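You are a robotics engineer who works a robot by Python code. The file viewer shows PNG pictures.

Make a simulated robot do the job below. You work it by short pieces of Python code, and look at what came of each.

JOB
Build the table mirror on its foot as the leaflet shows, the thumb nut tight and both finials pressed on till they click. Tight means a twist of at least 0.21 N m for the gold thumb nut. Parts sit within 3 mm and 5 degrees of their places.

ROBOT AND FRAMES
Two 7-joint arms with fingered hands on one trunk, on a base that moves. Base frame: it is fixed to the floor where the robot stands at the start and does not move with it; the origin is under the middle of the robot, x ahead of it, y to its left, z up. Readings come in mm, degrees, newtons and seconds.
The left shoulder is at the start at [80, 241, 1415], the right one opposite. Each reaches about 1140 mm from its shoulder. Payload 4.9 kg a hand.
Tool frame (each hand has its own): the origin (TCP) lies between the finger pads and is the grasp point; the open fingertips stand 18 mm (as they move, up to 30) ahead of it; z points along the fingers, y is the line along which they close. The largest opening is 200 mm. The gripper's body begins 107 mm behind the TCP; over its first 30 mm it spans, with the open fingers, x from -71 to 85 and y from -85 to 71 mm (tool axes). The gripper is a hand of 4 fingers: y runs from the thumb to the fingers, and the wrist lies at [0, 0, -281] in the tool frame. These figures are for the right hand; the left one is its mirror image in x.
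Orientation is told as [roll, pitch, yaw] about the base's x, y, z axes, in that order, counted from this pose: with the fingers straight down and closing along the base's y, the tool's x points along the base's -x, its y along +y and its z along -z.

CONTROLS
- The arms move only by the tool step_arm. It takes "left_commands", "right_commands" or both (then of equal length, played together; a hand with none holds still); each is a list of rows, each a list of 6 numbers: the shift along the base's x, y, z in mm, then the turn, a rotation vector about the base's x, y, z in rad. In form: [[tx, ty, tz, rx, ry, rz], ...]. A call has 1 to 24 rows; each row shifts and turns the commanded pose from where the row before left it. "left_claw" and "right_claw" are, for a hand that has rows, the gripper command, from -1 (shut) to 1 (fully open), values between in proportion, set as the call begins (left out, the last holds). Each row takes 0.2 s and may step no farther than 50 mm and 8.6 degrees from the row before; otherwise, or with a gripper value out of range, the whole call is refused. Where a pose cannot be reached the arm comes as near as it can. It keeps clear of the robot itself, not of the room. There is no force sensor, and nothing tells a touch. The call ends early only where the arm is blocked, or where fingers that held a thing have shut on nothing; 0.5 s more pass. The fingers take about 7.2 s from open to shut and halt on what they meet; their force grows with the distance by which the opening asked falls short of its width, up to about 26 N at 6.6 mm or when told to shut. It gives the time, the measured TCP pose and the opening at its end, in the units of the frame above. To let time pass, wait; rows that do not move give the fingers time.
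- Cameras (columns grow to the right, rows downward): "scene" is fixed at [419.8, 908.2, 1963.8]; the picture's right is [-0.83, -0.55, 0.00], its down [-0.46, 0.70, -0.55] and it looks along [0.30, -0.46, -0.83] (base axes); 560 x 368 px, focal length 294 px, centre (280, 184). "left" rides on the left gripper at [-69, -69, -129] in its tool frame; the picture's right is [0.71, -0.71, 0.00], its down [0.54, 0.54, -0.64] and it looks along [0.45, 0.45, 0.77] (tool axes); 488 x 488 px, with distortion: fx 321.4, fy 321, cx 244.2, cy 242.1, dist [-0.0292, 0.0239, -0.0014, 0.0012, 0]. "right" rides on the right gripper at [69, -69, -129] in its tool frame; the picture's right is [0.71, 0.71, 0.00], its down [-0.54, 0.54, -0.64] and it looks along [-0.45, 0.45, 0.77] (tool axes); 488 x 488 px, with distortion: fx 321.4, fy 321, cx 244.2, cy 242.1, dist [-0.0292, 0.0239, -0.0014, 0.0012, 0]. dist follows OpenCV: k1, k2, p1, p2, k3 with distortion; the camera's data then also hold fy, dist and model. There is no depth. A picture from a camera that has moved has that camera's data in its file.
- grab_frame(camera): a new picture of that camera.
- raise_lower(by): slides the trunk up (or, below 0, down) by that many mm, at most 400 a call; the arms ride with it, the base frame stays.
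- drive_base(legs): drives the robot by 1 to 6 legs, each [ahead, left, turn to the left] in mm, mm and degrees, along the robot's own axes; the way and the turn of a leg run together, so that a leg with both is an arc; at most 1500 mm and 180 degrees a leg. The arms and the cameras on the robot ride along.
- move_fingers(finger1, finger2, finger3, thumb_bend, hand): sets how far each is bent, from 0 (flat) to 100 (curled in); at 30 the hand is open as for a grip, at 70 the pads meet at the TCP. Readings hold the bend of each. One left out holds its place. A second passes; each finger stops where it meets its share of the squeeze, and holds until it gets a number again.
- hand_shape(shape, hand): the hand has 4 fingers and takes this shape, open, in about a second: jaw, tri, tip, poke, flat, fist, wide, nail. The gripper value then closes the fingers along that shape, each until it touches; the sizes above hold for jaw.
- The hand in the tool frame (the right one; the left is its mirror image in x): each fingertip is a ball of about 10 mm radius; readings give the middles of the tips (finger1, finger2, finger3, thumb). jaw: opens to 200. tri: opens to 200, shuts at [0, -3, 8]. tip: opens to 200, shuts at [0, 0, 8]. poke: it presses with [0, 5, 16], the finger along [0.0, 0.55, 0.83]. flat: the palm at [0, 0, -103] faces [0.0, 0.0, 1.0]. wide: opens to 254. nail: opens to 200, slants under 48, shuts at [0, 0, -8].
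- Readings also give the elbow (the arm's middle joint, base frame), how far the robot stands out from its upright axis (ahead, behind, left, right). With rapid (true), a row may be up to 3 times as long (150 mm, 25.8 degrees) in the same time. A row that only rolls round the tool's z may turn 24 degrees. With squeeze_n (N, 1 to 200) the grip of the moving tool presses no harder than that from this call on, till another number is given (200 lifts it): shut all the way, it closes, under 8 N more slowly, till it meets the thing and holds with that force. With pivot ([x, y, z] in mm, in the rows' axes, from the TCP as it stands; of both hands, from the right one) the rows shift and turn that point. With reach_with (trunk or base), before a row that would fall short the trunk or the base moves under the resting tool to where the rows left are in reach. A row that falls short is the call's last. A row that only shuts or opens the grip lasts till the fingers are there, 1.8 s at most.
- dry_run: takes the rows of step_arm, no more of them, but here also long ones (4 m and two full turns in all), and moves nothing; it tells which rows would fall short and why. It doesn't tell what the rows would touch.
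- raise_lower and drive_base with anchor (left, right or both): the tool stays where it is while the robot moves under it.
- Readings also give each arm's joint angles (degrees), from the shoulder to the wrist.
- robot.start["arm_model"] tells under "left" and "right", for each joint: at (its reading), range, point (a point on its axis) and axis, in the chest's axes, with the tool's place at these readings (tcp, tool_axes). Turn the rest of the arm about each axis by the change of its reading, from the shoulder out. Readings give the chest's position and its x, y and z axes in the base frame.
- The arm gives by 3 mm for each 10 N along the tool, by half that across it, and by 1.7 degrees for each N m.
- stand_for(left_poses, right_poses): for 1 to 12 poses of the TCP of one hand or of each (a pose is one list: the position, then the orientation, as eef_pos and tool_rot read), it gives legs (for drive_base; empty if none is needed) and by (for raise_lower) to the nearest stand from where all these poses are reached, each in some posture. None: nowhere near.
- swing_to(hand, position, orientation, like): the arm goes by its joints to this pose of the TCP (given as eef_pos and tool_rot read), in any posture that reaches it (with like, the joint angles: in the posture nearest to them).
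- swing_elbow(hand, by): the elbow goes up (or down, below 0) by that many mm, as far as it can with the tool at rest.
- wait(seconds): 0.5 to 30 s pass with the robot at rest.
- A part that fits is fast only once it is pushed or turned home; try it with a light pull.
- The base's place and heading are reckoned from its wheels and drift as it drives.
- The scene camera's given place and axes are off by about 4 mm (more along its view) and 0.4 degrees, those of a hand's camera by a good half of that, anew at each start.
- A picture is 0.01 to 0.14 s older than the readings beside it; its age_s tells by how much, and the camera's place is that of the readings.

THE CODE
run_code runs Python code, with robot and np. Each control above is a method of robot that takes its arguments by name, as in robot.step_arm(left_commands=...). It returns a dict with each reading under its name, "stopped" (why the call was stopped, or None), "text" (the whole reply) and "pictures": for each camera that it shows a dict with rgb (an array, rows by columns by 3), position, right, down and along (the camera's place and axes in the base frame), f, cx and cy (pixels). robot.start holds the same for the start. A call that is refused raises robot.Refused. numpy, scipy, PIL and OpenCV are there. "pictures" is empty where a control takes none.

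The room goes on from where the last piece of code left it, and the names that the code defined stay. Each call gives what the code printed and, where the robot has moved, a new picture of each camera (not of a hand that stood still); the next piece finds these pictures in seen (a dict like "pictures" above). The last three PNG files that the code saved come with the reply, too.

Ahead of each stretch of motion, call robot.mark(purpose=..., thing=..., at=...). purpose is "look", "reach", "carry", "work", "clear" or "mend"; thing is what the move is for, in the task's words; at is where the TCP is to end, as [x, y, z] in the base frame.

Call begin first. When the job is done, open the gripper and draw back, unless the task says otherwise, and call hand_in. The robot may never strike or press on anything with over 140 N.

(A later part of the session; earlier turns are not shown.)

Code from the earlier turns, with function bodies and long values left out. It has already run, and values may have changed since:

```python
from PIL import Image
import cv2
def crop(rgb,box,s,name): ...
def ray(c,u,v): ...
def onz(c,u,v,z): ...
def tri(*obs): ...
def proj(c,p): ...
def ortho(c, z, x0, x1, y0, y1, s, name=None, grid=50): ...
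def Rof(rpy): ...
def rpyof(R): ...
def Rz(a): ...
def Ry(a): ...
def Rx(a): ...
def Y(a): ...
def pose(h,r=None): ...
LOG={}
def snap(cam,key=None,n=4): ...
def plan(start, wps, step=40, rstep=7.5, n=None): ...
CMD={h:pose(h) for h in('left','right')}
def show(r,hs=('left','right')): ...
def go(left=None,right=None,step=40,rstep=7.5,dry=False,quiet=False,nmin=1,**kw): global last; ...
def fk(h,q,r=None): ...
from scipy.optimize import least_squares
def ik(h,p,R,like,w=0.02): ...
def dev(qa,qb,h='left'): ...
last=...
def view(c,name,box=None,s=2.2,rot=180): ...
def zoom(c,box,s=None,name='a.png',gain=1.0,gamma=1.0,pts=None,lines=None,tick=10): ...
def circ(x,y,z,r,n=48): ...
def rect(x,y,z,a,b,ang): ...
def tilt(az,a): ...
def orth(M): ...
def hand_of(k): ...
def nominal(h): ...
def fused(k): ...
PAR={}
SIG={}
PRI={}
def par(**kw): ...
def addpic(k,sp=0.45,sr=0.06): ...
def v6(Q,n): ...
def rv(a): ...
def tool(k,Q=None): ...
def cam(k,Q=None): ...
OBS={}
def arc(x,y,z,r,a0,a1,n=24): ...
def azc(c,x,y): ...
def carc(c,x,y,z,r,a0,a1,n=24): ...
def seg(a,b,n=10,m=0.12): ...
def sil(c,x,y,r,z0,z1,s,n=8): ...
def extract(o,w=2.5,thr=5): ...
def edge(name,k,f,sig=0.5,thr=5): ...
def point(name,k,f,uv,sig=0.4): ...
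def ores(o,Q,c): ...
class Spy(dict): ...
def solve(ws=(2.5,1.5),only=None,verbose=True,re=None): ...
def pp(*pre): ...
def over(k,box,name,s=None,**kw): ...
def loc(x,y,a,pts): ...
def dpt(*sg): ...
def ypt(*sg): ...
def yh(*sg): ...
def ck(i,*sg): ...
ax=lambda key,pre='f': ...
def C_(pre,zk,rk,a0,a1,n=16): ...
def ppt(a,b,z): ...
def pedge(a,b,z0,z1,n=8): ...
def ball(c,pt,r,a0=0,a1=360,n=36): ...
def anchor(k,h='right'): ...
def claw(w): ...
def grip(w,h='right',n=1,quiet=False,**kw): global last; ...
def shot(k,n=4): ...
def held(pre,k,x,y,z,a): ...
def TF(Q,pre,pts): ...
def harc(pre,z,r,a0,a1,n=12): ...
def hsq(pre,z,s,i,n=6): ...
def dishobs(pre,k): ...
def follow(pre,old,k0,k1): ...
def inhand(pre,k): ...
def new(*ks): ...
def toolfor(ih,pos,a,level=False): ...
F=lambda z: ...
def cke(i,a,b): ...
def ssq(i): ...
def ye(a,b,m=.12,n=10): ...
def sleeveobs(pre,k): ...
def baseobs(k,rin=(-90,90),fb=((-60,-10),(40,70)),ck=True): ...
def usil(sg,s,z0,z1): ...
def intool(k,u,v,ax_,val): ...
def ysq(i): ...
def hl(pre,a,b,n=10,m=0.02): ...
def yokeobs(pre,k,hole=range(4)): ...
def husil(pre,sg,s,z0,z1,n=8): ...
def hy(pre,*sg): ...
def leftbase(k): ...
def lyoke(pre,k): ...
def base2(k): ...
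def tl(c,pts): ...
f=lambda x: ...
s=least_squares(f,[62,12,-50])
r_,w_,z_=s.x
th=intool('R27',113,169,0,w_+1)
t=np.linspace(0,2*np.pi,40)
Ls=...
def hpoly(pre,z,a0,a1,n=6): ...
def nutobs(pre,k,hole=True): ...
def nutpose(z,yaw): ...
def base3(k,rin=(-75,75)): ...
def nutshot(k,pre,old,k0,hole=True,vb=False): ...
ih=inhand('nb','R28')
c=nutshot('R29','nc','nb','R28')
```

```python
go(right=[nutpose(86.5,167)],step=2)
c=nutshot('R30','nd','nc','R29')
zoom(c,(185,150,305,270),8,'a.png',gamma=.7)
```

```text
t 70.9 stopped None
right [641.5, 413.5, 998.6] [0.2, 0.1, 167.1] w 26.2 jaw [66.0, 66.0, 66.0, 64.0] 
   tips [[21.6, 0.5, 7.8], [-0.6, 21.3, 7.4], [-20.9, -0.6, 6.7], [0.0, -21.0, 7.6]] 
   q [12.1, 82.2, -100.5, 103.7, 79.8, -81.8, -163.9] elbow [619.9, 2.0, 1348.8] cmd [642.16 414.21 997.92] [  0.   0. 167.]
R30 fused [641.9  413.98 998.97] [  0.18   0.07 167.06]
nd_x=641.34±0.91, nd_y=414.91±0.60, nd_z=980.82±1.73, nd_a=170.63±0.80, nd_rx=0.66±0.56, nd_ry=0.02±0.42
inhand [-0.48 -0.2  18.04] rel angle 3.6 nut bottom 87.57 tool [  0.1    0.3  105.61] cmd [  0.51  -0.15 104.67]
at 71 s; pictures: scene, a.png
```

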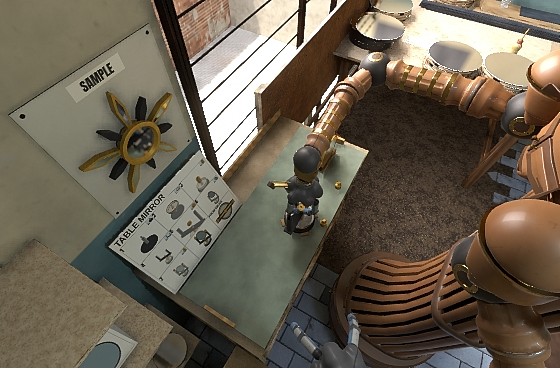

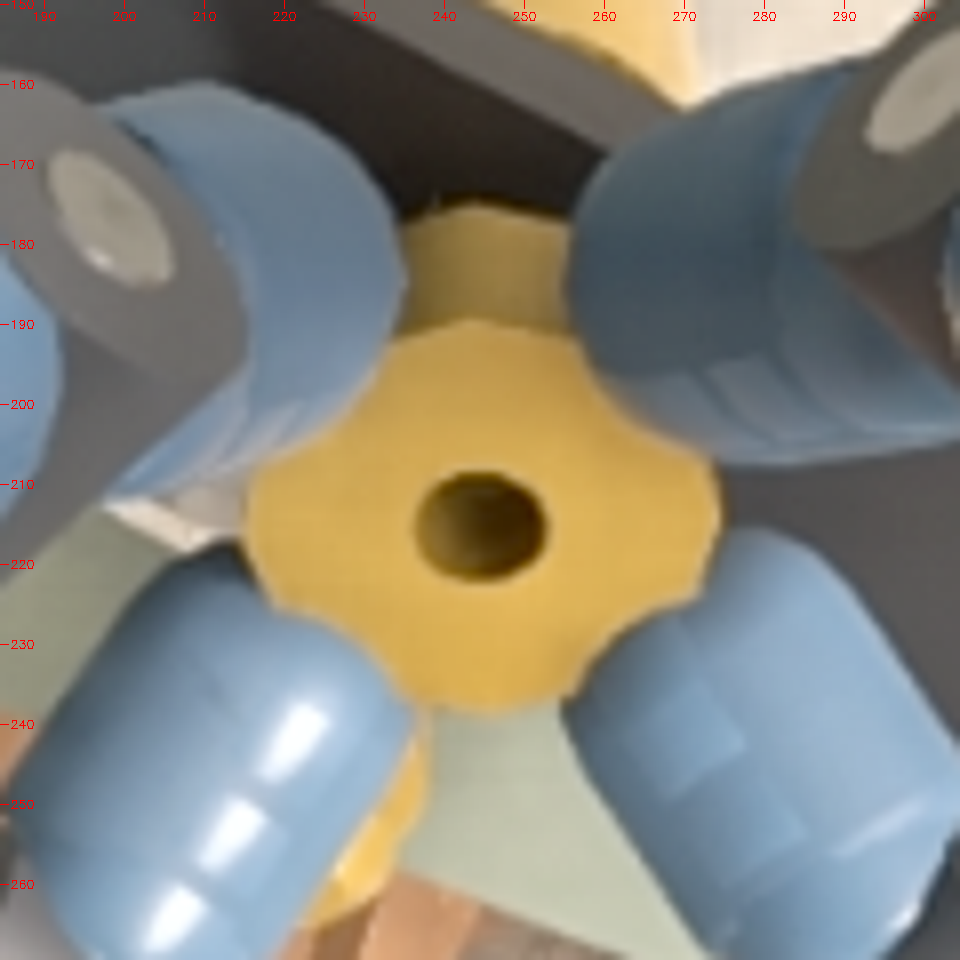

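```python
go(right=[nutpose(83.3,167)],step=2)
c=nutshot('R31','ne','nd','R30')
zoom(c,(185,150,305,270),8,'a.png',gamma=.7)
```

```text
t 71.6 stopped None
right [641.8, 414.0, 994.8] [0.2, 0.1, 167.1] w 26.2 jaw [66.0, 66.0, 66.0, 64.0] 
   tips [[21.6, 0.5, 7.8], [-0.6, 21.3, 7.4], [-20.9, -0.6, 6.7], [0.0, -21.0, 7.6]] 
   q [12.1, 82.0, -100.7, 103.6, 79.5, -81.6, -164.0] elbow [621.2, 2.9, 1343.7] cmd [642.23 414.15 994.81] [  0.   0. 167.]
R31 fused [641.97 414.76 994.48] [  0.14   0.07 167.08]
ne_x=641.58±0.90, ne_y=414.65±0.59, ne_z=976.62±1.71, ne_a=170.55±0.81, ne_rx=0.42±0.56, ne_ry=-0.17±0.42
inhand [-0.37 -0.24 17.92] rel angle 3.5 nut bottom 83.38 tool [  0.25  -0.02 101.3 ] cmd [  0.6   -0.25 101.58]
at 72 s; pictures: scene, right, a.png
```

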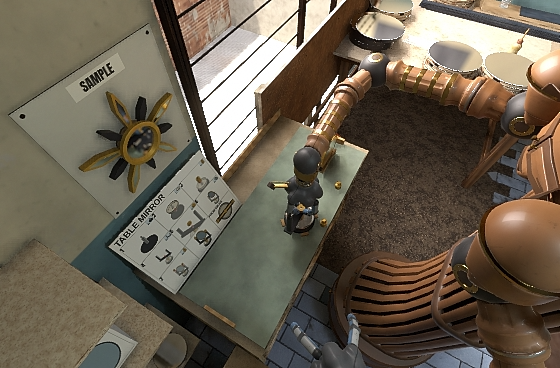

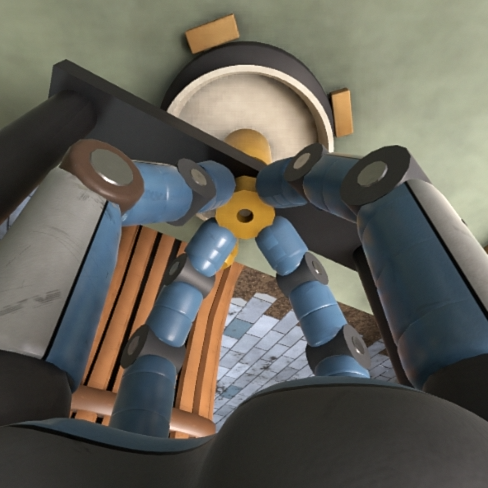

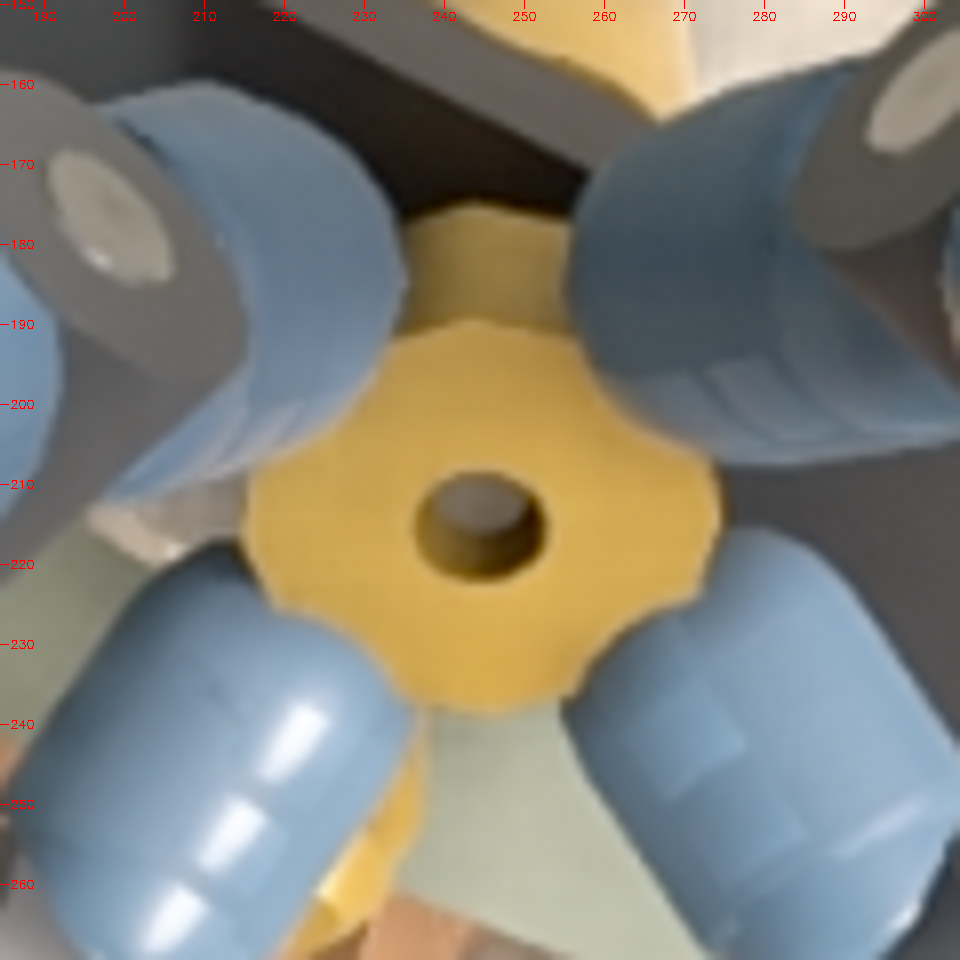

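```python
go(right=[nutpose(79.8,167)],step=2)
c=nutshot('R32','nf','ne','R31',hole=False)
zoom(c,(185,150,305,270),8,'a.png',gamma=.7)
```

```text
t 72.3 stopped None
right [643.1, 414.2, 992.0] [0.1, 0.2, 167.1] w 26.3 jaw [66.0, 66.0, 66.0, 64.0] 
   tips [[21.6, 0.5, 7.8], [-0.6, 21.3, 7.4], [-20.9, -0.6, 6.7], [0.3, -22.2, 6.4]] 
   q [12.2, 81.8, -100.9, 103.6, 79.2, -81.5, -164.1] elbow [623.5, 3.3, 1346.3] cmd [642.21 414.18 991.3 ] [  0.   0. 167.]
R32 fused [642.84 414.2  992.07] [  0.12   0.15 167.03]
nf_x=641.79±0.89, nf_y=414.71±0.58, nf_z=974.61±1.71, nf_a=168.88±0.88, nf_rx=0.84±0.61, nf_ry=-0.47±0.44
inhand [-0.37 -0.45 17.68] rel angle 1.9 nut bottom 81.37 tool [ 0.33 -0.21 99.05] cmd [ 0.53 -0.25 98.06]
at 72 s; pictures: scene, a.png
```

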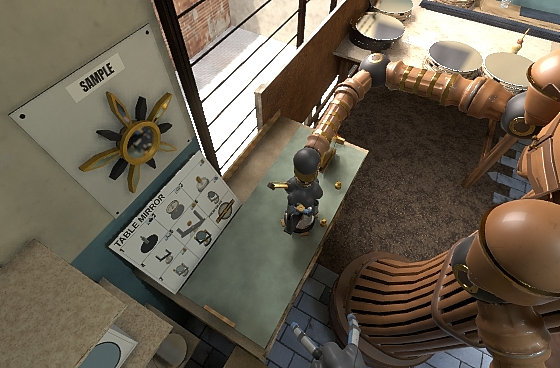

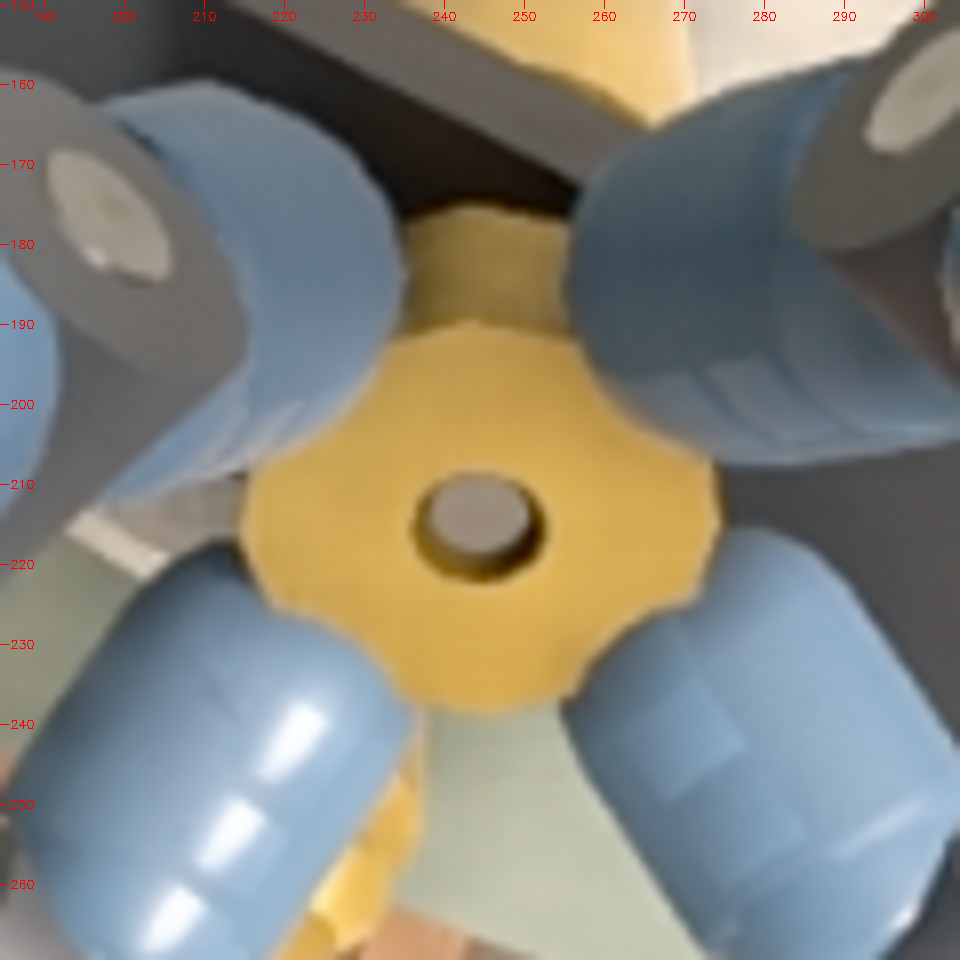

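```python
def spin(deg,dz=0,per=22,d=(0,0),**kw):
    global last
    n=int(np.ceil(abs(deg)/per-1e-9));rows=[[d[0]/n,d[1]/n,dz/n,0,0,float(np.radians(deg/n))]]*n
    try: r=robot.step_arm(right_commands=rows,**kw)
    except robot.Refused as e:
        print('refused',e);r=robot.step_arm(right_commands=rows,rapid=True,**kw)
    last=r;p,R=CMD['right'];CMD['right']=(p+[d[0],d[1],dz],Rz(deg)@R)
    if r['stopped']: print(r['text']);CMD['right']=pose('right')
    show(r,['right']);return r
def yokeL(k,pre):
    shot(k);leftbase(k);held(pre,k,PAR['yz_x'],PAR['yz_y'],PAR['yz_z'],PAR['yz_a'])
    for q in 'xy': SIG[pre+'_'+q]=.5
    SIG[pre+'_rx']=SIG[pre+'_ry']=.3
    for s in(1,-1): edge(f'u{s}',k,husil(pre,1,s,18,50))
    edge('b1',k,hl(pre,(-1,-100,0),(-1,60,0)));edge('b3',k,hl(pre,(-.8,102.5,0),(.8,102.5,0),6))
    solve(ws=(3,2,1.5),verbose=False,re=new(k));pp(pre+'_')
robot.mark(purpose='work',thing='thumb nut',at=[641.5,414.5,987])
spin(-176,-1.2,d=(-.6,.3))
c=nutshot('R33','ng','nf','R32',hole=False);yokeL('L33','y33')
zoom(c,(185,150,305,270),8,'a.png',gamma=.7)
```

```text
t 74.4 stopped None
right [642.6, 414.2, 990.4] [0.2, 0.2, -9.3] w 26.5 jaw [66.0, 66.0, 66.0, 64.0] 
   tips [[20.8, 0.1, 6.6], [1.2, 20.7, 7.7], [-20.5, 1.3, 6.8], [-0.7, -21.3, 6.8]] 
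   q [13.5, 67.2, -88.6, 103.5, 68.1, -96.1, 7.7] elbow [587.8, -0.1, 1242.0] cmd [641.61 414.48 990.1 ] [ 0.  0. -9.]
R33 fused [641.94 414.18 991.28] [ 0.18  0.23 -9.24]
ng_x=641.80±0.86, ng_y=413.96±0.64, ng_z=973.34±1.71, ng_a=-6.70±0.85, ng_rx=-0.12±0.55, ng_ry=0.67±0.46
inhand [-0.41 -0.09 17.44] rel angle 2.5 nut bottom 80.05 tool [-0.25 -0.38 97.49] cmd [-0.11  0.07 96.81]
L33 fused [ 337.75  792.13 1072.81] [ 14.66  13.99 177.7 ]
y33_x=641.53±0.47, y33_y=414.49±0.47, y33_z=957.07±0.73, y33_a=2.67±0.43, y33_rx=-0.03±0.23, y33_ry=0.00±0.29
at 74 s; pictures: scene, right, a.png
```

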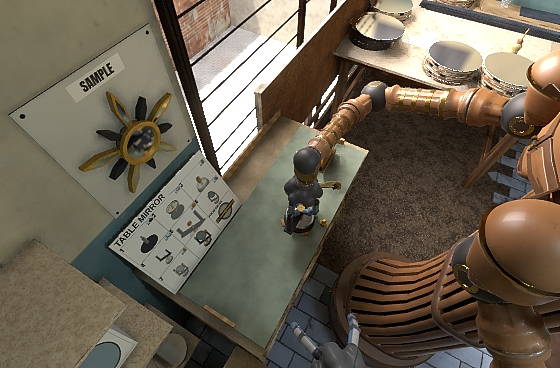

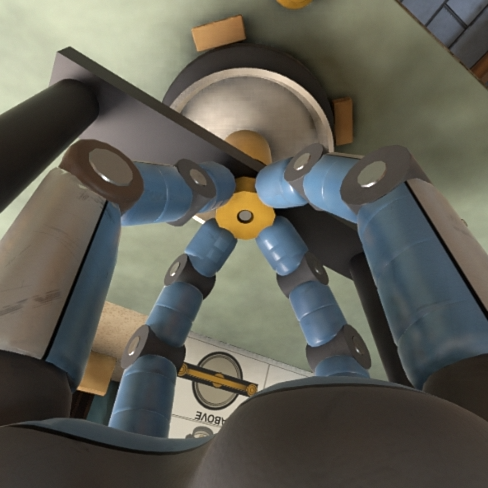

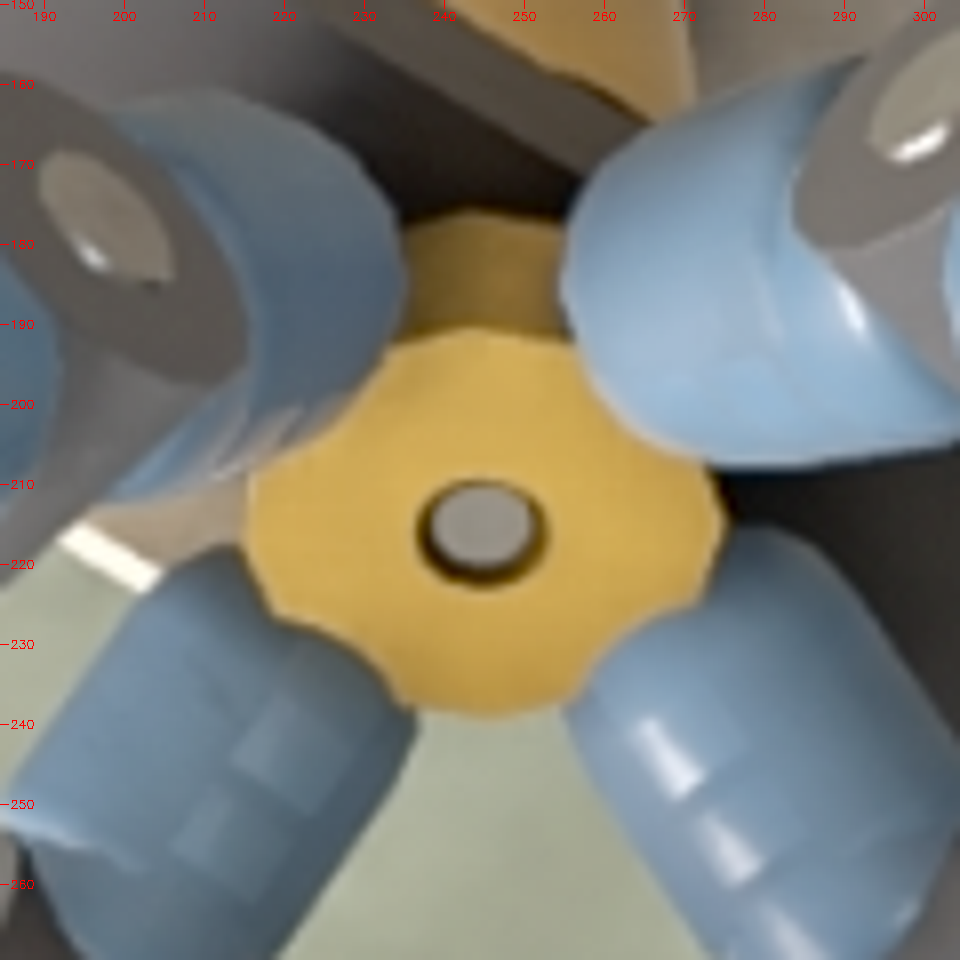

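```python
spin(-154,-.5)
c=nutshot('R34','nh','ng','R33',hole=False)
zoom(c,(185,150,305,270),8,'a.png',gamma=.7)
ims=[zoom(LOG[k],(228,200,262,232),12,None,gamma=.7,tick=5) for k in('R31','R32','R33','R34')]
Image.fromarray(np.hstack(ims)).save('b.png')
```

```text
t 76.2 stopped None
right [642.7, 413.8, 989.9] [-0.2, 0.0, -163.0] w 26.5 jaw [66.0, 66.0, 66.0, 64.0] 
   tips [[21.1, -0.2, 7.6], [1.2, 20.7, 7.7], [-20.8, -0.5, 7.0], [-0.7, -21.3, 6.8]] 
   q [8.2, 46.2, -66.9, 103.6, 47.6, -115.7, 148.7] elbow [513.7, 46.0, 1118.7] cmd [641.61 414.48 989.6 ] [   0.    0. -163.]
R34 fused [642.27 413.8  990.61] [  -0.18   -0.01 -163.  ]
nh_x=641.82±0.53, nh_y=414.40±0.92, nh_z=973.10±1.71, nh_a=-160.23±0.89, nh_rx=0.77±0.42, nh_ry=0.19±0.63
inhand [ 0.01 -0.2  17.47] rel angle 2.8 nut bottom 79.76 tool [ 0.13 -0.24 97.22] cmd [-0.16  0.09 96.25]
at 76 s; pictures: scene, right, a.png, b.png
```

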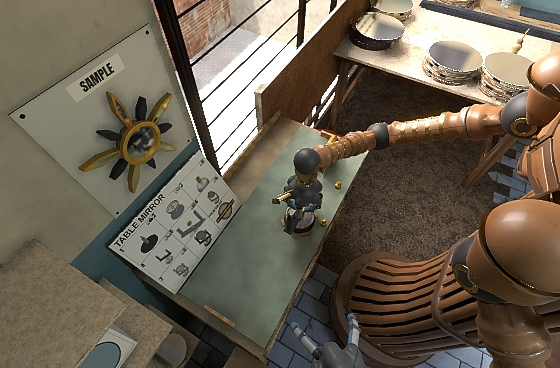

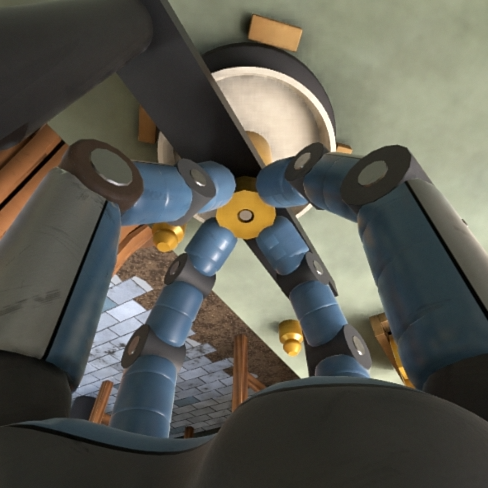

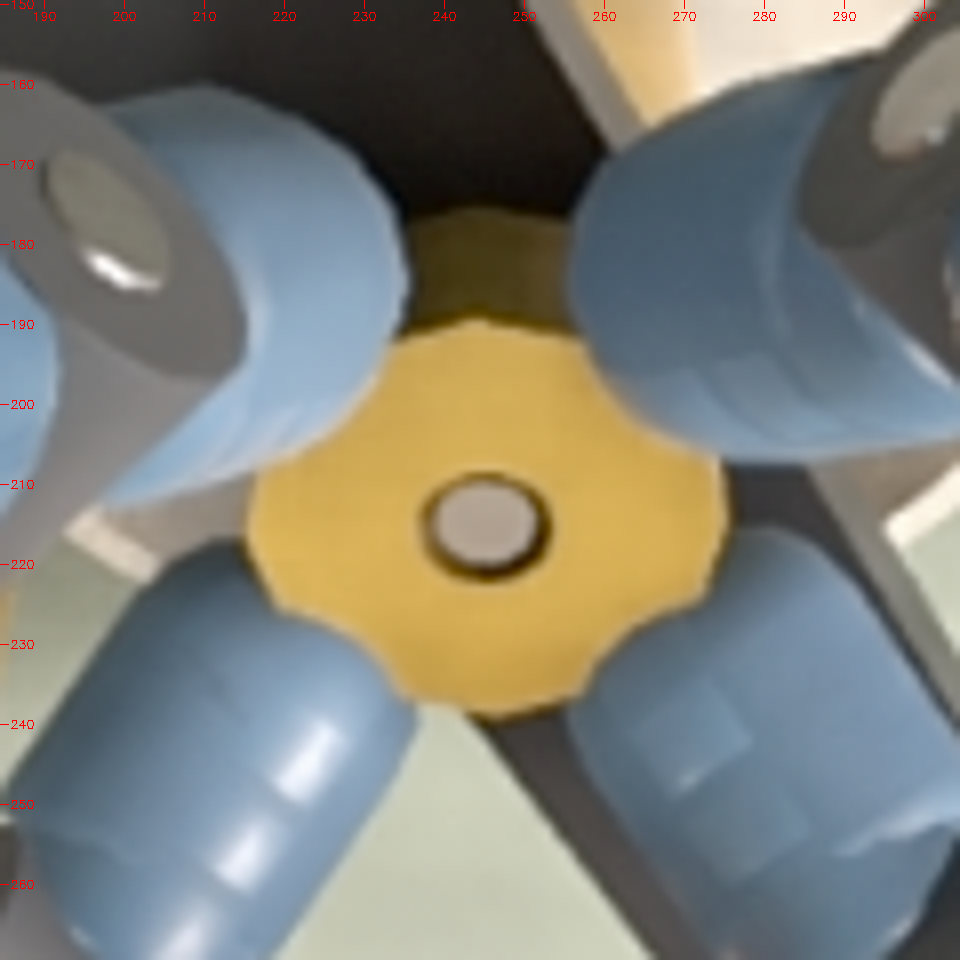

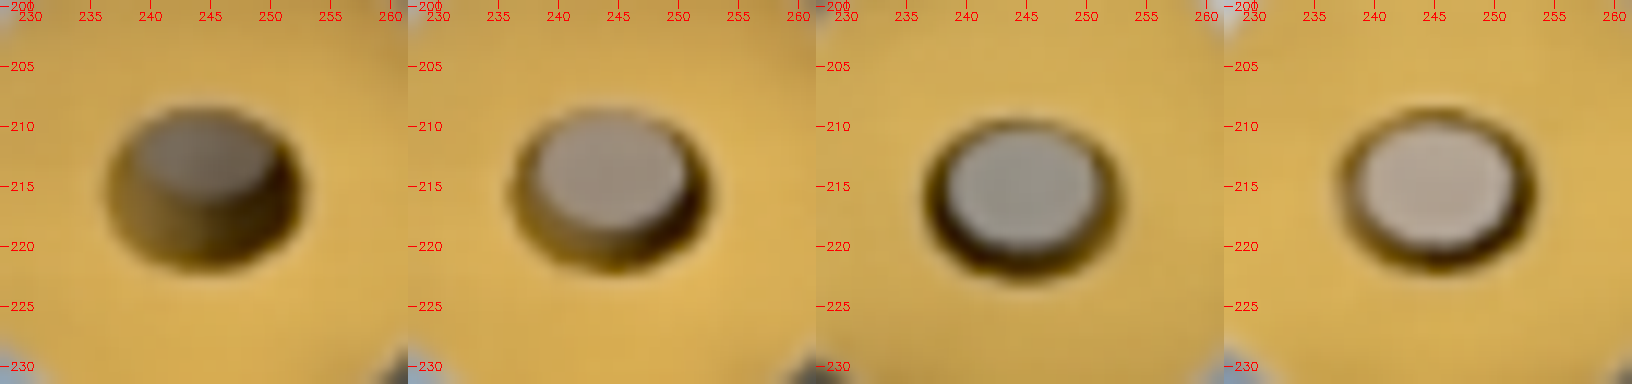

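```python
go(right=[(CMD['right'][0]+[0,0,1.8],CMD['right'][1])],nmin=3,right_claw=claw(35))
c=shot('R35');zoom(c,(20,110,470,290),3,'a.png',tick=20,gamma=.7)
```

```text
t 78.0 stopped None
right [641.1, 413.8, 991.2] [-0.1, 0.3, -162.9] w 35.4 jaw [63.0, 63.0, 63.0, 63.0] 
   tips [[27.7, 0.2, 7.7], [-0.3, 27.9, 7.9], [-26.5, -0.3, 7.9], [0.0, -26.7, 8.5]] 
   q [10.2, 50.4, -72.1, 103.7, 52.2, -112.3, 152.2] elbow [534.5, 31.3, 1138.7] cmd [641.61 414.48 991.4 ] [   0.    0. -163.]
R35 fused [641.16 414.21 991.73] [  -0.04    0.26 -162.87]
at 78 s; pictures: scene, right, a.png
```

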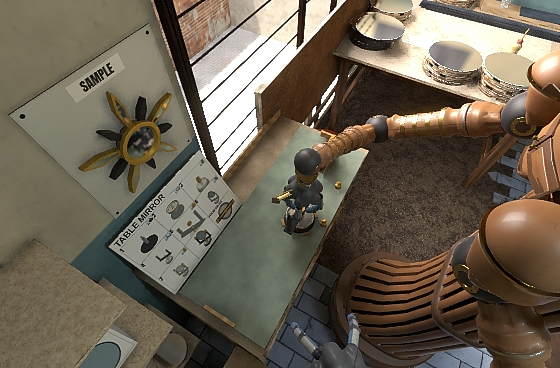

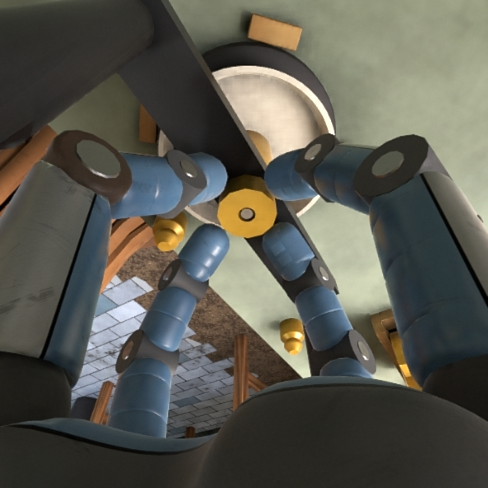

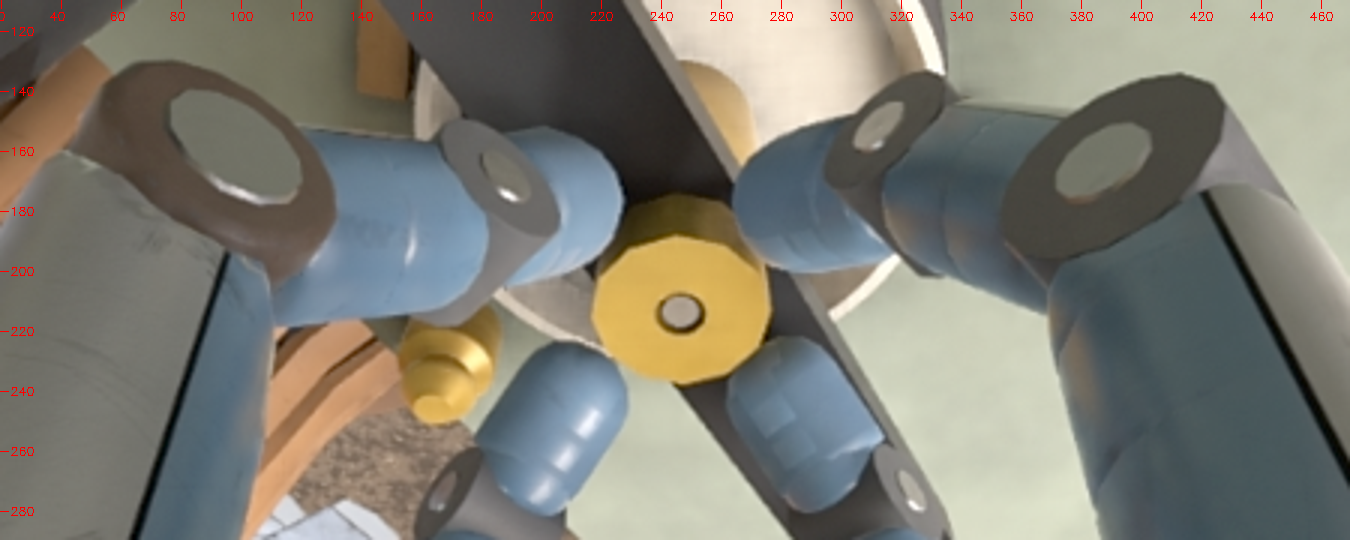

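```python
print(intool('R35',387,163,1,-w_),intool('R35',98,158,0,w_+1))
spin(330,-.3,per=22)
c=shot('R36');zoom(c,(185,150,305,270),8,'a.png',gamma=.7)
grip(0,squeeze_n=12)
c=nutshot('R37','ni','nh','R34',hole=False)
spin(-330,-1.5,per=22)
c=nutshot('R38','nj','ni','R37',hole=False);yokeL('L38','y38')
def strip(ks,name='b.png'): Image.fromarray(np.hstack([zoom(LOG[k],(210,172,280,244),6,None,gamma=.7,tick=10) for k in ks])).save(name)
strip(('R35','R36','R37','R38'))
```

```text
[ 65.11  -9.94 -45.91] [ 10.94 -67.2  -47.47]
t 81.5 stopped None
right [641.2, 414.7, 991.7] [0.0, 0.3, 167.4] w 35.6 jaw [63.0, 63.0, 63.0, 63.0] 
   tips [[27.7, 0.2, 7.7], [-0.3, 27.9, 7.9], [-26.5, -0.3, 7.9], [0.0, -26.7, 8.5]] 
   q [11.7, 83.7, -102.6, 103.8, 80.3, -79.3, -163.7] elbow [621.8, 4.9, 1355.9] cmd [641.61 414.48 991.1 ] [  0.   0. 167.]
R36 fused [641.08 414.55 992.06] [  0.01   0.32 167.4 ]
t 83.2 stopped None
right [641.7, 414.2, 991.4] [0.0, 0.3, 167.2] w 24.4 jaw [65.0, 66.0, 66.0, 65.0] 
   tips [[20.1, -0.1, 7.8], [-0.4, 20.8, 8.3], [-20.9, -0.3, 7.8], [-0.3, -21.5, 9.1]] 
   q [11.7, 83.7, -102.6, 103.8, 80.2, -79.3, -163.4] elbow [621.3, 4.6, 1357.1] cmd [641.61 414.48 991.1 ] [  0.   0. 167.]
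R37 fused [641.35 414.01 991.38] [ -0.     0.29 167.11]
ni_x=642.03±0.88, ni_y=414.65±0.58, ni_z=974.04±1.70, ni_a=169.30±0.86, ni_rx=0.69±0.60, ni_ry=-0.37±0.44
inhand [-0.09 -0.4  17.26] rel angle 2.2 nut bottom 80.67 tool [ 0.18 -0.1  97.93] cmd [-0.14  0.12 97.73]
t 86.8 stopped None
right [642.2, 415.2, 990.6] [0.0, 0.2, -163.1] w 23.7 jaw [66.0, 66.0, 66.0, 65.0] 
   tips [[20.1, -0.1, 7.8], [-0.4, 20.8, 8.3], [-20.9, -0.3, 7.8], [-0.3, -21.5, 9.1]] 
   q [10.2, 50.4, -72.5, 103.6, 52.1, -111.9, 152.4] elbow [531.6, 30.5, 1141.6] cmd [641.61 414.48 989.6 ] [   0.    0. -163.]
R38 fused [641.68 415.23 990.41] [   0.09    0.18 -163.11]
nj_x=641.67±0.52, nj_y=414.72±0.92, nj_z=972.90±1.69, nj_a=-158.70±0.83, nj_rx=0.59±0.42, nj_ry=0.40±0.65
inhand [-0.   -0.03 17.48] rel angle 4.4 nut bottom 79.56 tool [-0.1   0.3  97.04] cmd [-0.12  0.08 96.26]
L38 fused [ 337.9   792.19 1072.85] [ 14.71  13.98 177.71]
y38_x=641.54±0.47, y38_y=414.43±0.47, y38_z=957.18±0.73, y38_a=2.75±0.43, y38_rx=-0.01±0.23, y38_ry=-0.00±0.29
at 87 s; pictures: scene, right, a.png, b.png
```

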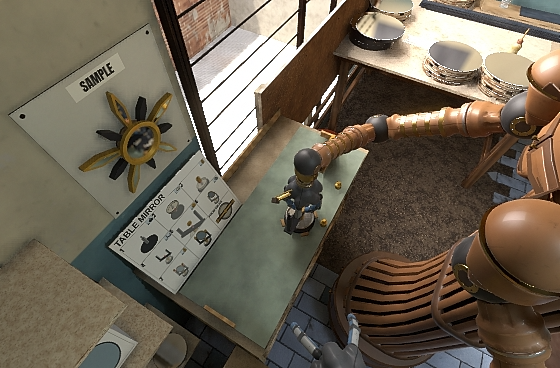

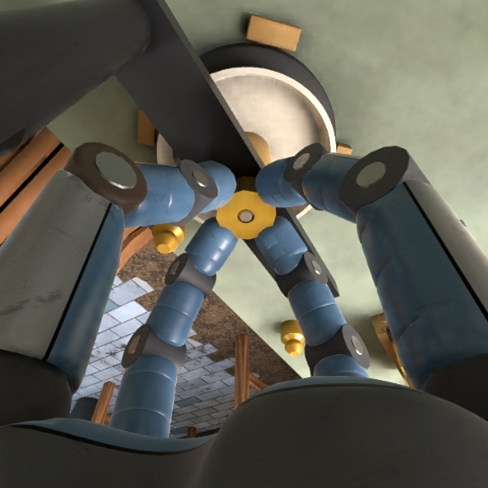

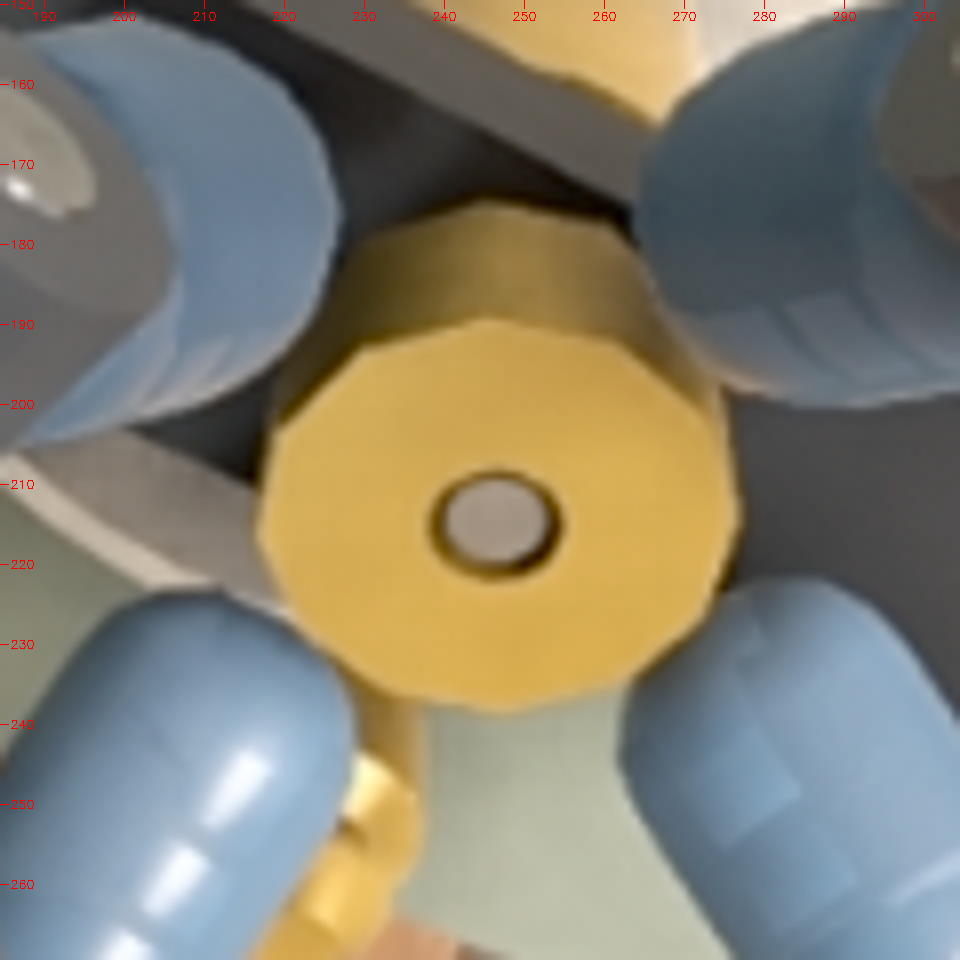

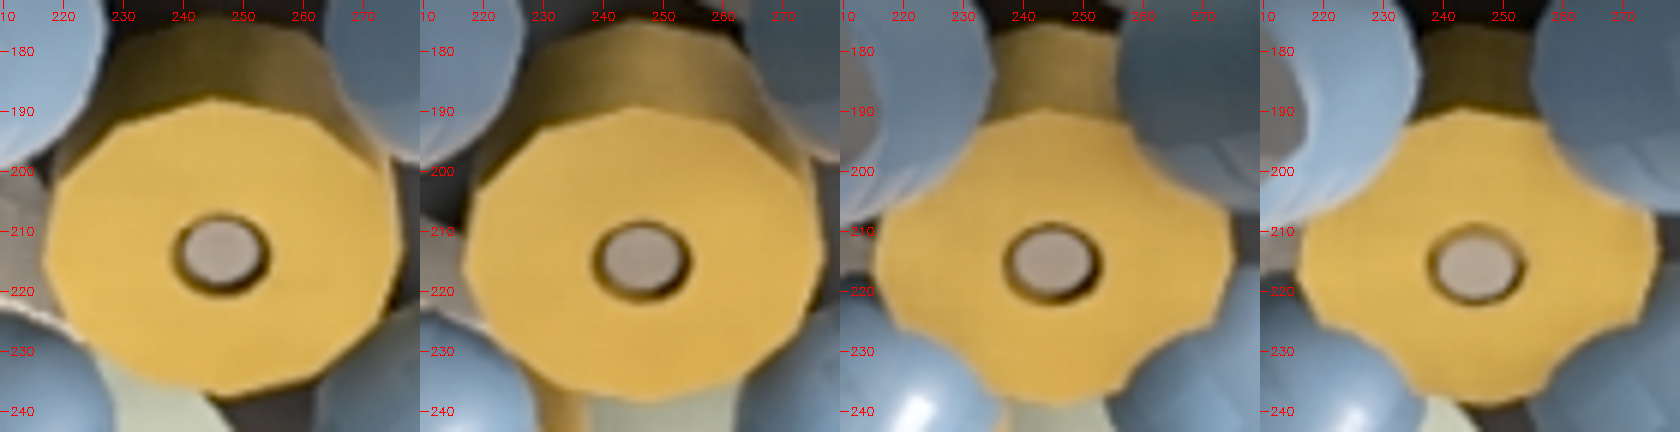

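```python
def studoff(k):
    # 2D fit of the stud's top face and of the nut's top outline: stud height over the nut
    c=cam(k);pre=NUT[k];res=[]
    for z in np.arange(-2.5,4.5,0.1):
        tot=0
        for dr,sg in((-.35,1),(.35,-1)):
            uv=proj(c,TF(PAR,pre,arc(0,0,PAR['n_h']+z,3.1+dr,0,350,36))).astype(np.float32)
            tot+=sg*cv2.remap(c['rgb'][...,2].astype(np.float32),uv[None,:,0],uv[None,:,1],cv2.INTER_CUBIC).mean()
        res.append((tot,z))
    return round(max(res)[1],2)
NUT=dict(R32='nf',R33='ng',R34='nh',R37='ni',R38='nj')
def regrip(sq,up=1.5):
    go(right=[(CMD['right'][0]+[0,0,up],CMD['right'][1])],nmin=3,right_claw=claw(35),quiet=True)
    assert 33<last['right_width']<38,last['right_width']
    spin(330,-.3,per=22)
    grip(0,squeeze_n=sq)
regrip(12,1.3)
nutshot('R39','nk','nj','R38',hole=False);NUT['R39']='nk'
spin(-330,-1.3)
nutshot('R40','nl','nk','R39',hole=False);NUT['R40']='nl';yokeL('L40','y40')
print({k:studoff(k) for k in NUT});strip(('R37','R38','R39','R40'))
zoom(cam('L40'),(195,290,280,350),12,'a.png',gain=1.5,gamma=.7)
```

```text
t 92.2 stopped None
right [640.5, 414.3, 992.0] [0.1, 0.1, 167.8] w 34.9 jaw [63.0, 63.0, 63.0, 63.0] 
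   tips [[27.1, 0.1, 7.2], [0.0, 28.1, 7.8], [-27.1, -0.1, 7.9], [-0.3, -27.0, 7.1]] 
   q [11.4, 84.4, -103.3, 103.6, 81.0, -78.6, -163.9] elbow [624.8, 10.3, 1361.8] cmd [641.61 414.48 990.6 ] [  0.   0. 167.]
t 93.5 stopped None
right [640.7, 414.9, 990.7] [0.2, 0.2, 167.4] w 25.1 jaw [65.0, 65.0, 66.0, 65.0] 
   tips [[22.9, -0.1, 7.9], [-2.1, 21.8, 7.8], [-21.1, 0.4, 7.7], [-0.1, -22.3, 7.8]] 
   q [11.4, 84.3, -103.3, 103.6, 80.9, -78.6, -163.5] elbow [624.8, 10.3, 1361.8] cmd [641.61 414.48 990.6 ] [  0.   0. 167.]
R39 fused [640.79 415.11 990.86] [  0.21   0.2  167.37]
nk_x=642.07±0.86, nk_y=414.75±0.59, nk_z=972.85±1.69, nk_a=172.49±0.81, nk_rx=0.65±0.60, nk_ry=-0.34±0.46
inhand [ 1.16  0.22 18.06] rel angle 5.1 nut bottom 79.49 tool [-0.8   0.91 97.55] cmd [-0.12  0.1  97.24]
t 97.1 stopped None
right [640.9, 412.9, 989.6] [0.0, -0.2, -163.0] w 25.5 jaw [65.0, 66.0, 66.0, 65.0] 
   tips [[22.0, 0.6, 8.2], [-1.3, 22.0, 8.7], [-20.9, -1.6, 7.0], [-0.1, -22.6, 6.5]] 
   q [11.5, 53.7, -76.1, 103.3, 55.9, -108.8, 154.4] elbow [543.5, 22.0, 1160.0] cmd [641.61 414.48 989.3 ] [   0.    0. -163.]
R40 fused [641.26 413.9  989.78] [   0.01   -0.15 -162.99]
nl_x=641.71±0.52, nl_y=414.65±0.92, nl_z=971.56±1.69, nl_a=-155.41±0.83, nl_rx=0.43±0.42, nl_ry=0.27±0.68
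inhand [ 0.21 -0.02 18.01] rel angle 7.6 nut bottom 78.15 tool [-0.19  0.24 96.16] cmd [-0.14  0.14 95.89]
L40 fused [ 337.47  792.19 1072.87] [ 14.71  13.99 177.71]
y40_x=641.54±0.47, y40_y=414.34±0.47, y40_z=957.28±0.72, y40_a=2.71±0.43, y40_rx=0.01±0.23, y40_ry=-0.01±0.29
{'R32': np.float64(-1.5), 'R33': np.float64(-0.9), 'R34': np.float64(-0.7), 'R37': np.float64(-0.6), 'R38': np.float64(0.3), 'R39': np.float64(0.3), 'R40': np.float64(1.3)}
at 97 s; pictures: scene, b.png, a.png
```

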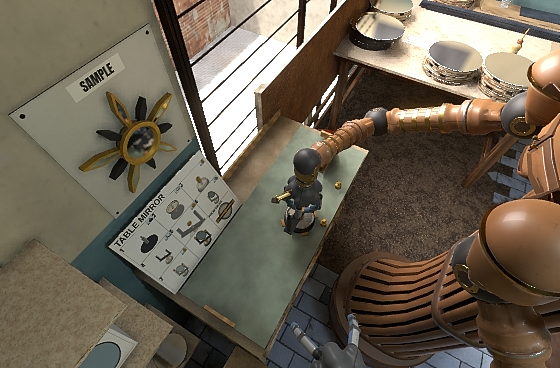

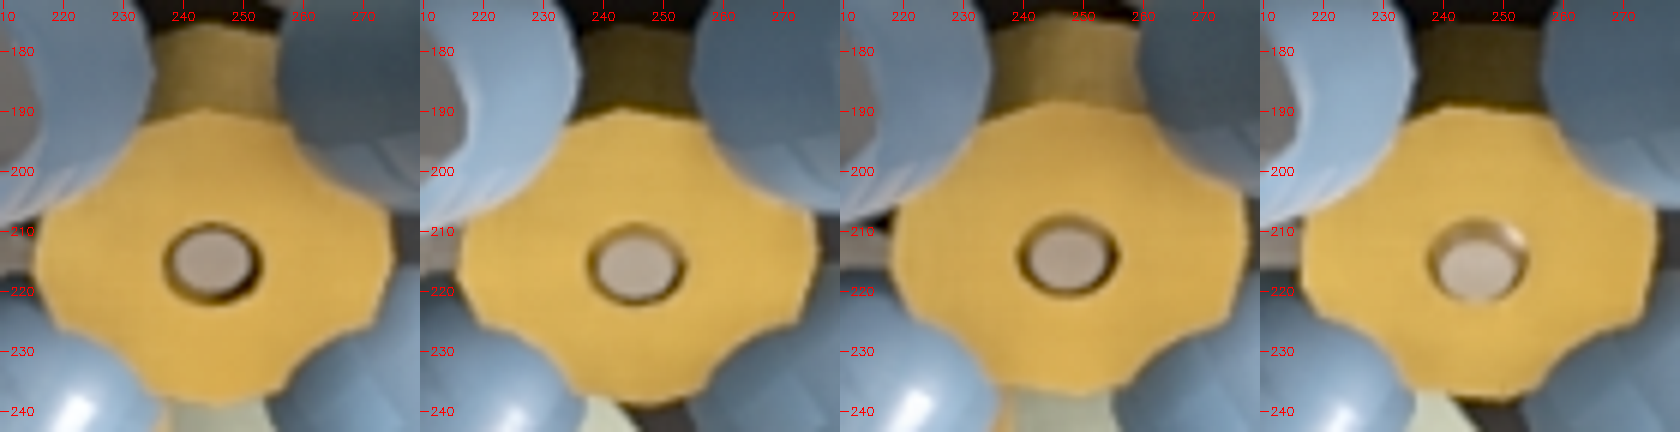

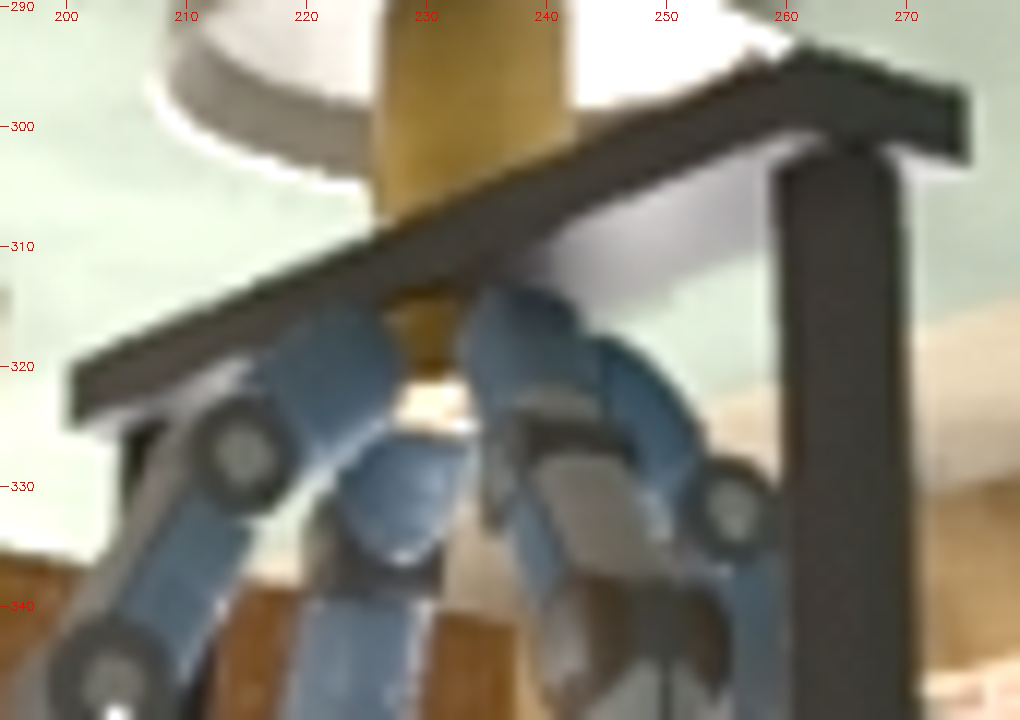

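```python
def tang():
    t=np.array(last['right_fingertips']);return round((t[0,1]-t[1,0]-t[2,1]+t[3,0])/4,2)
KN=[40]
def quick():
    k0=f'R{KN[0]}';KN[0]+=1;k=f'R{KN[0]}';pre=f'n{KN[0]}'
    snap('right',k,2);addpic(k);p,R=tool(k)
    held(pre,k,PAR['f_x'],PAR['f_y'],PAR[NUT[k0]+'_z'],0);SIG[pre+'_rx']=SIG[pre+'_ry']=.7;SIG[pre+'_x']=SIG[pre+'_y']=.4
    base3(k,(-50,50));best=None
    PAR[pre+'_a']=PRI[pre+'_a']=rpyof(R)[2]+REL[k0];nutobs(pre,k,False)
    solve(ws=(3,1.5),verbose=False,re=new(k))
    O=[o for n,o in OBS.items() if n.startswith(k+':'+pre)];c=cam(k);sc=[]
    for a in np.arange(-15,15,1.):
        Q=dict(PAR);Q[pre+'_a']+=a;sc.append((sum(np.minimum(ores(o,Q,c)**2,.6).sum() for o in O),a))
    PAR[pre+'_a']+=min(sc)[1];solve(ws=(1.5,),verbose=False,re=new(k));NUT[k]=pre
    p,R=tool(k);REL[k]=(PAR[pre+'_a']-rpyof(R)[2]+15)%30-15
    print(k,'yaw',rpyof(R)[2].round(2),'lag',((rpyof(R)[2]-rpyof(CMD['right'][1])[2]+180)%360-180).round(2),'rel',round(REL[k],1),'abs',round(PAR[pre+'_a']%30,1),'tang',tang(),'stud',studoff(k),'nut z',round(PAR[pre+'_z']-PAR['zt'],1),'tool',p-F(0),'w',last['right_width'])
    return k
REL={'R40':7.6}
import io,contextlib
def qspin(*a,**kw):
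    with contextlib.redirect_stdout(io.StringIO()): r=spin(*a,**kw)
    if r['stopped']: print(r['text'])
go(right=[(CMD['right'][0]+[0,0,1.0],CMD['right'][1])],nmin=3,right_claw=claw(35),quiet=True)
assert 33<last['right_width']<38,last['right_width']
qspin(334,-.5);grip(0,squeeze_n=14,quiet=True);k=quick();ks=[k]
for i in range(4):
    r0=REL[k];qspin(-83.5,-.2);k=quick();ks.append(k)
    if abs((REL[k]-r0+15)%30-15)>3 or tang()<-1: break
strip(ks[-4:])
```

```text
R41 yaw 171.12 lag 0.12 rel 3.8 abs 24.9 tang 0.3 stud 1.3 nut z 78.2 tool [ 0.12  0.13 97.58] w 23.8
R42 yaw 87.45 lag -0.05 rel 1.6 abs 29.0 tang 0.32 stud 1.5 nut z 77.9 tool [-0.26  0.13 96.82] w 24.2
R43 yaw 3.96 lag -0.04 rel 3.1 abs 7.1 tang 0.25 stud 1.8 nut z 76.5 tool [ 0.11 -0.27 95.62] w 24.5
R44 yaw -79.57 lag -0.07 rel 1.6 abs 12.0 tang 0.25 stud 2.0 nut z 76.7 tool [-0.41  0.14 95.14] w 24.4
R45 yaw -163.13 lag -0.13 rel 3.6 abs 20.5 tang -0.05 stud 2.8 nut z 76.2 tool [-0.57  0.16 95.34] w 24.6
at 108 s; pictures: scene, b.png
```

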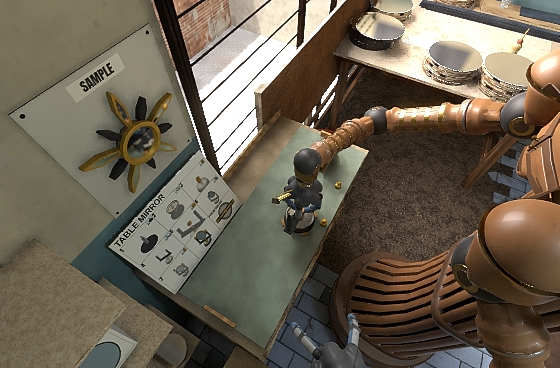

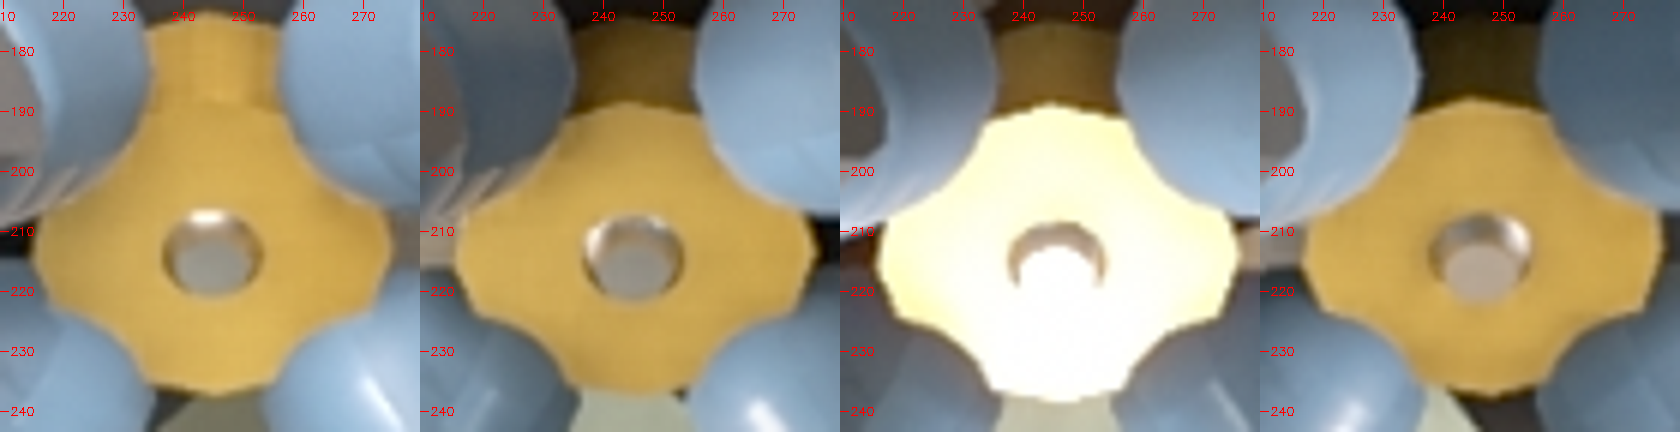

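```python
go(right=[(CMD['right'][0]+[0,0,0.8],CMD['right'][1])],nmin=3,right_claw=claw(35),quiet=True)
assert 33<last['right_width']<38,last['right_width']
qspin(332,-1.0);grip(0,squeeze_n=20,quiet=True);k=quick();ks=[k];print(CMD['right'][0]-F(0))
for i in range(7):
    r0=REL[k];qspin(-45,-.05,per=22.5);k=quick();ks.append(k)
    if abs((REL[k]-r0+15)%30-15)>3 or tang()<-1: break
strip(ks[-4:]);show(last,['right']);yokeL('L'+k[1:],'y'+k[1:])
```

```text
R46 yaw 168.91 lag -0.09 rel 1.4 abs 20.3 tang -0.48 stud -2.5 nut z 76.4 tool [-0.62  0.66 95.01] w 22.6
[-0.13  0.18 95.32]
R47 yaw 124.06 lag 0.06 rel 5.4 abs 9.4 tang -0.88 stud 2.8 nut z 76.9 tool [-0.36  0.98 95.4 ] w 22.4
t 115.3 stopped None
right [641.6, 414.7, 988.9] [0.0, 0.2, 124.1] w 22.4 jaw [65.0, 66.0, 66.0, 66.0] 
   tips [[21.8, -1.2, 8.3], [0.8, 20.7, 8.3], [-18.8, 1.5, 6.9], [0.0, -20.1, 7.9]] 
   q [11.7, 82.8, -102.2, 103.5, 79.8, -80.0, -120.6] elbow [617.8, 7.4, 1348.0] cmd [641.61 414.48 988.75] [  0.   0. 124.]
L47 fused [ 337.87  792.3  1072.91] [ 14.66  13.99 177.77]
y47_x=641.63±0.47, y47_y=414.31±0.47, y47_z=957.37±0.71, y47_a=-0.87±0.46, y47_rx=-0.04±0.23, y47_ry=0.01±0.29
at 115 s; pictures: scene, right, b.png
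```

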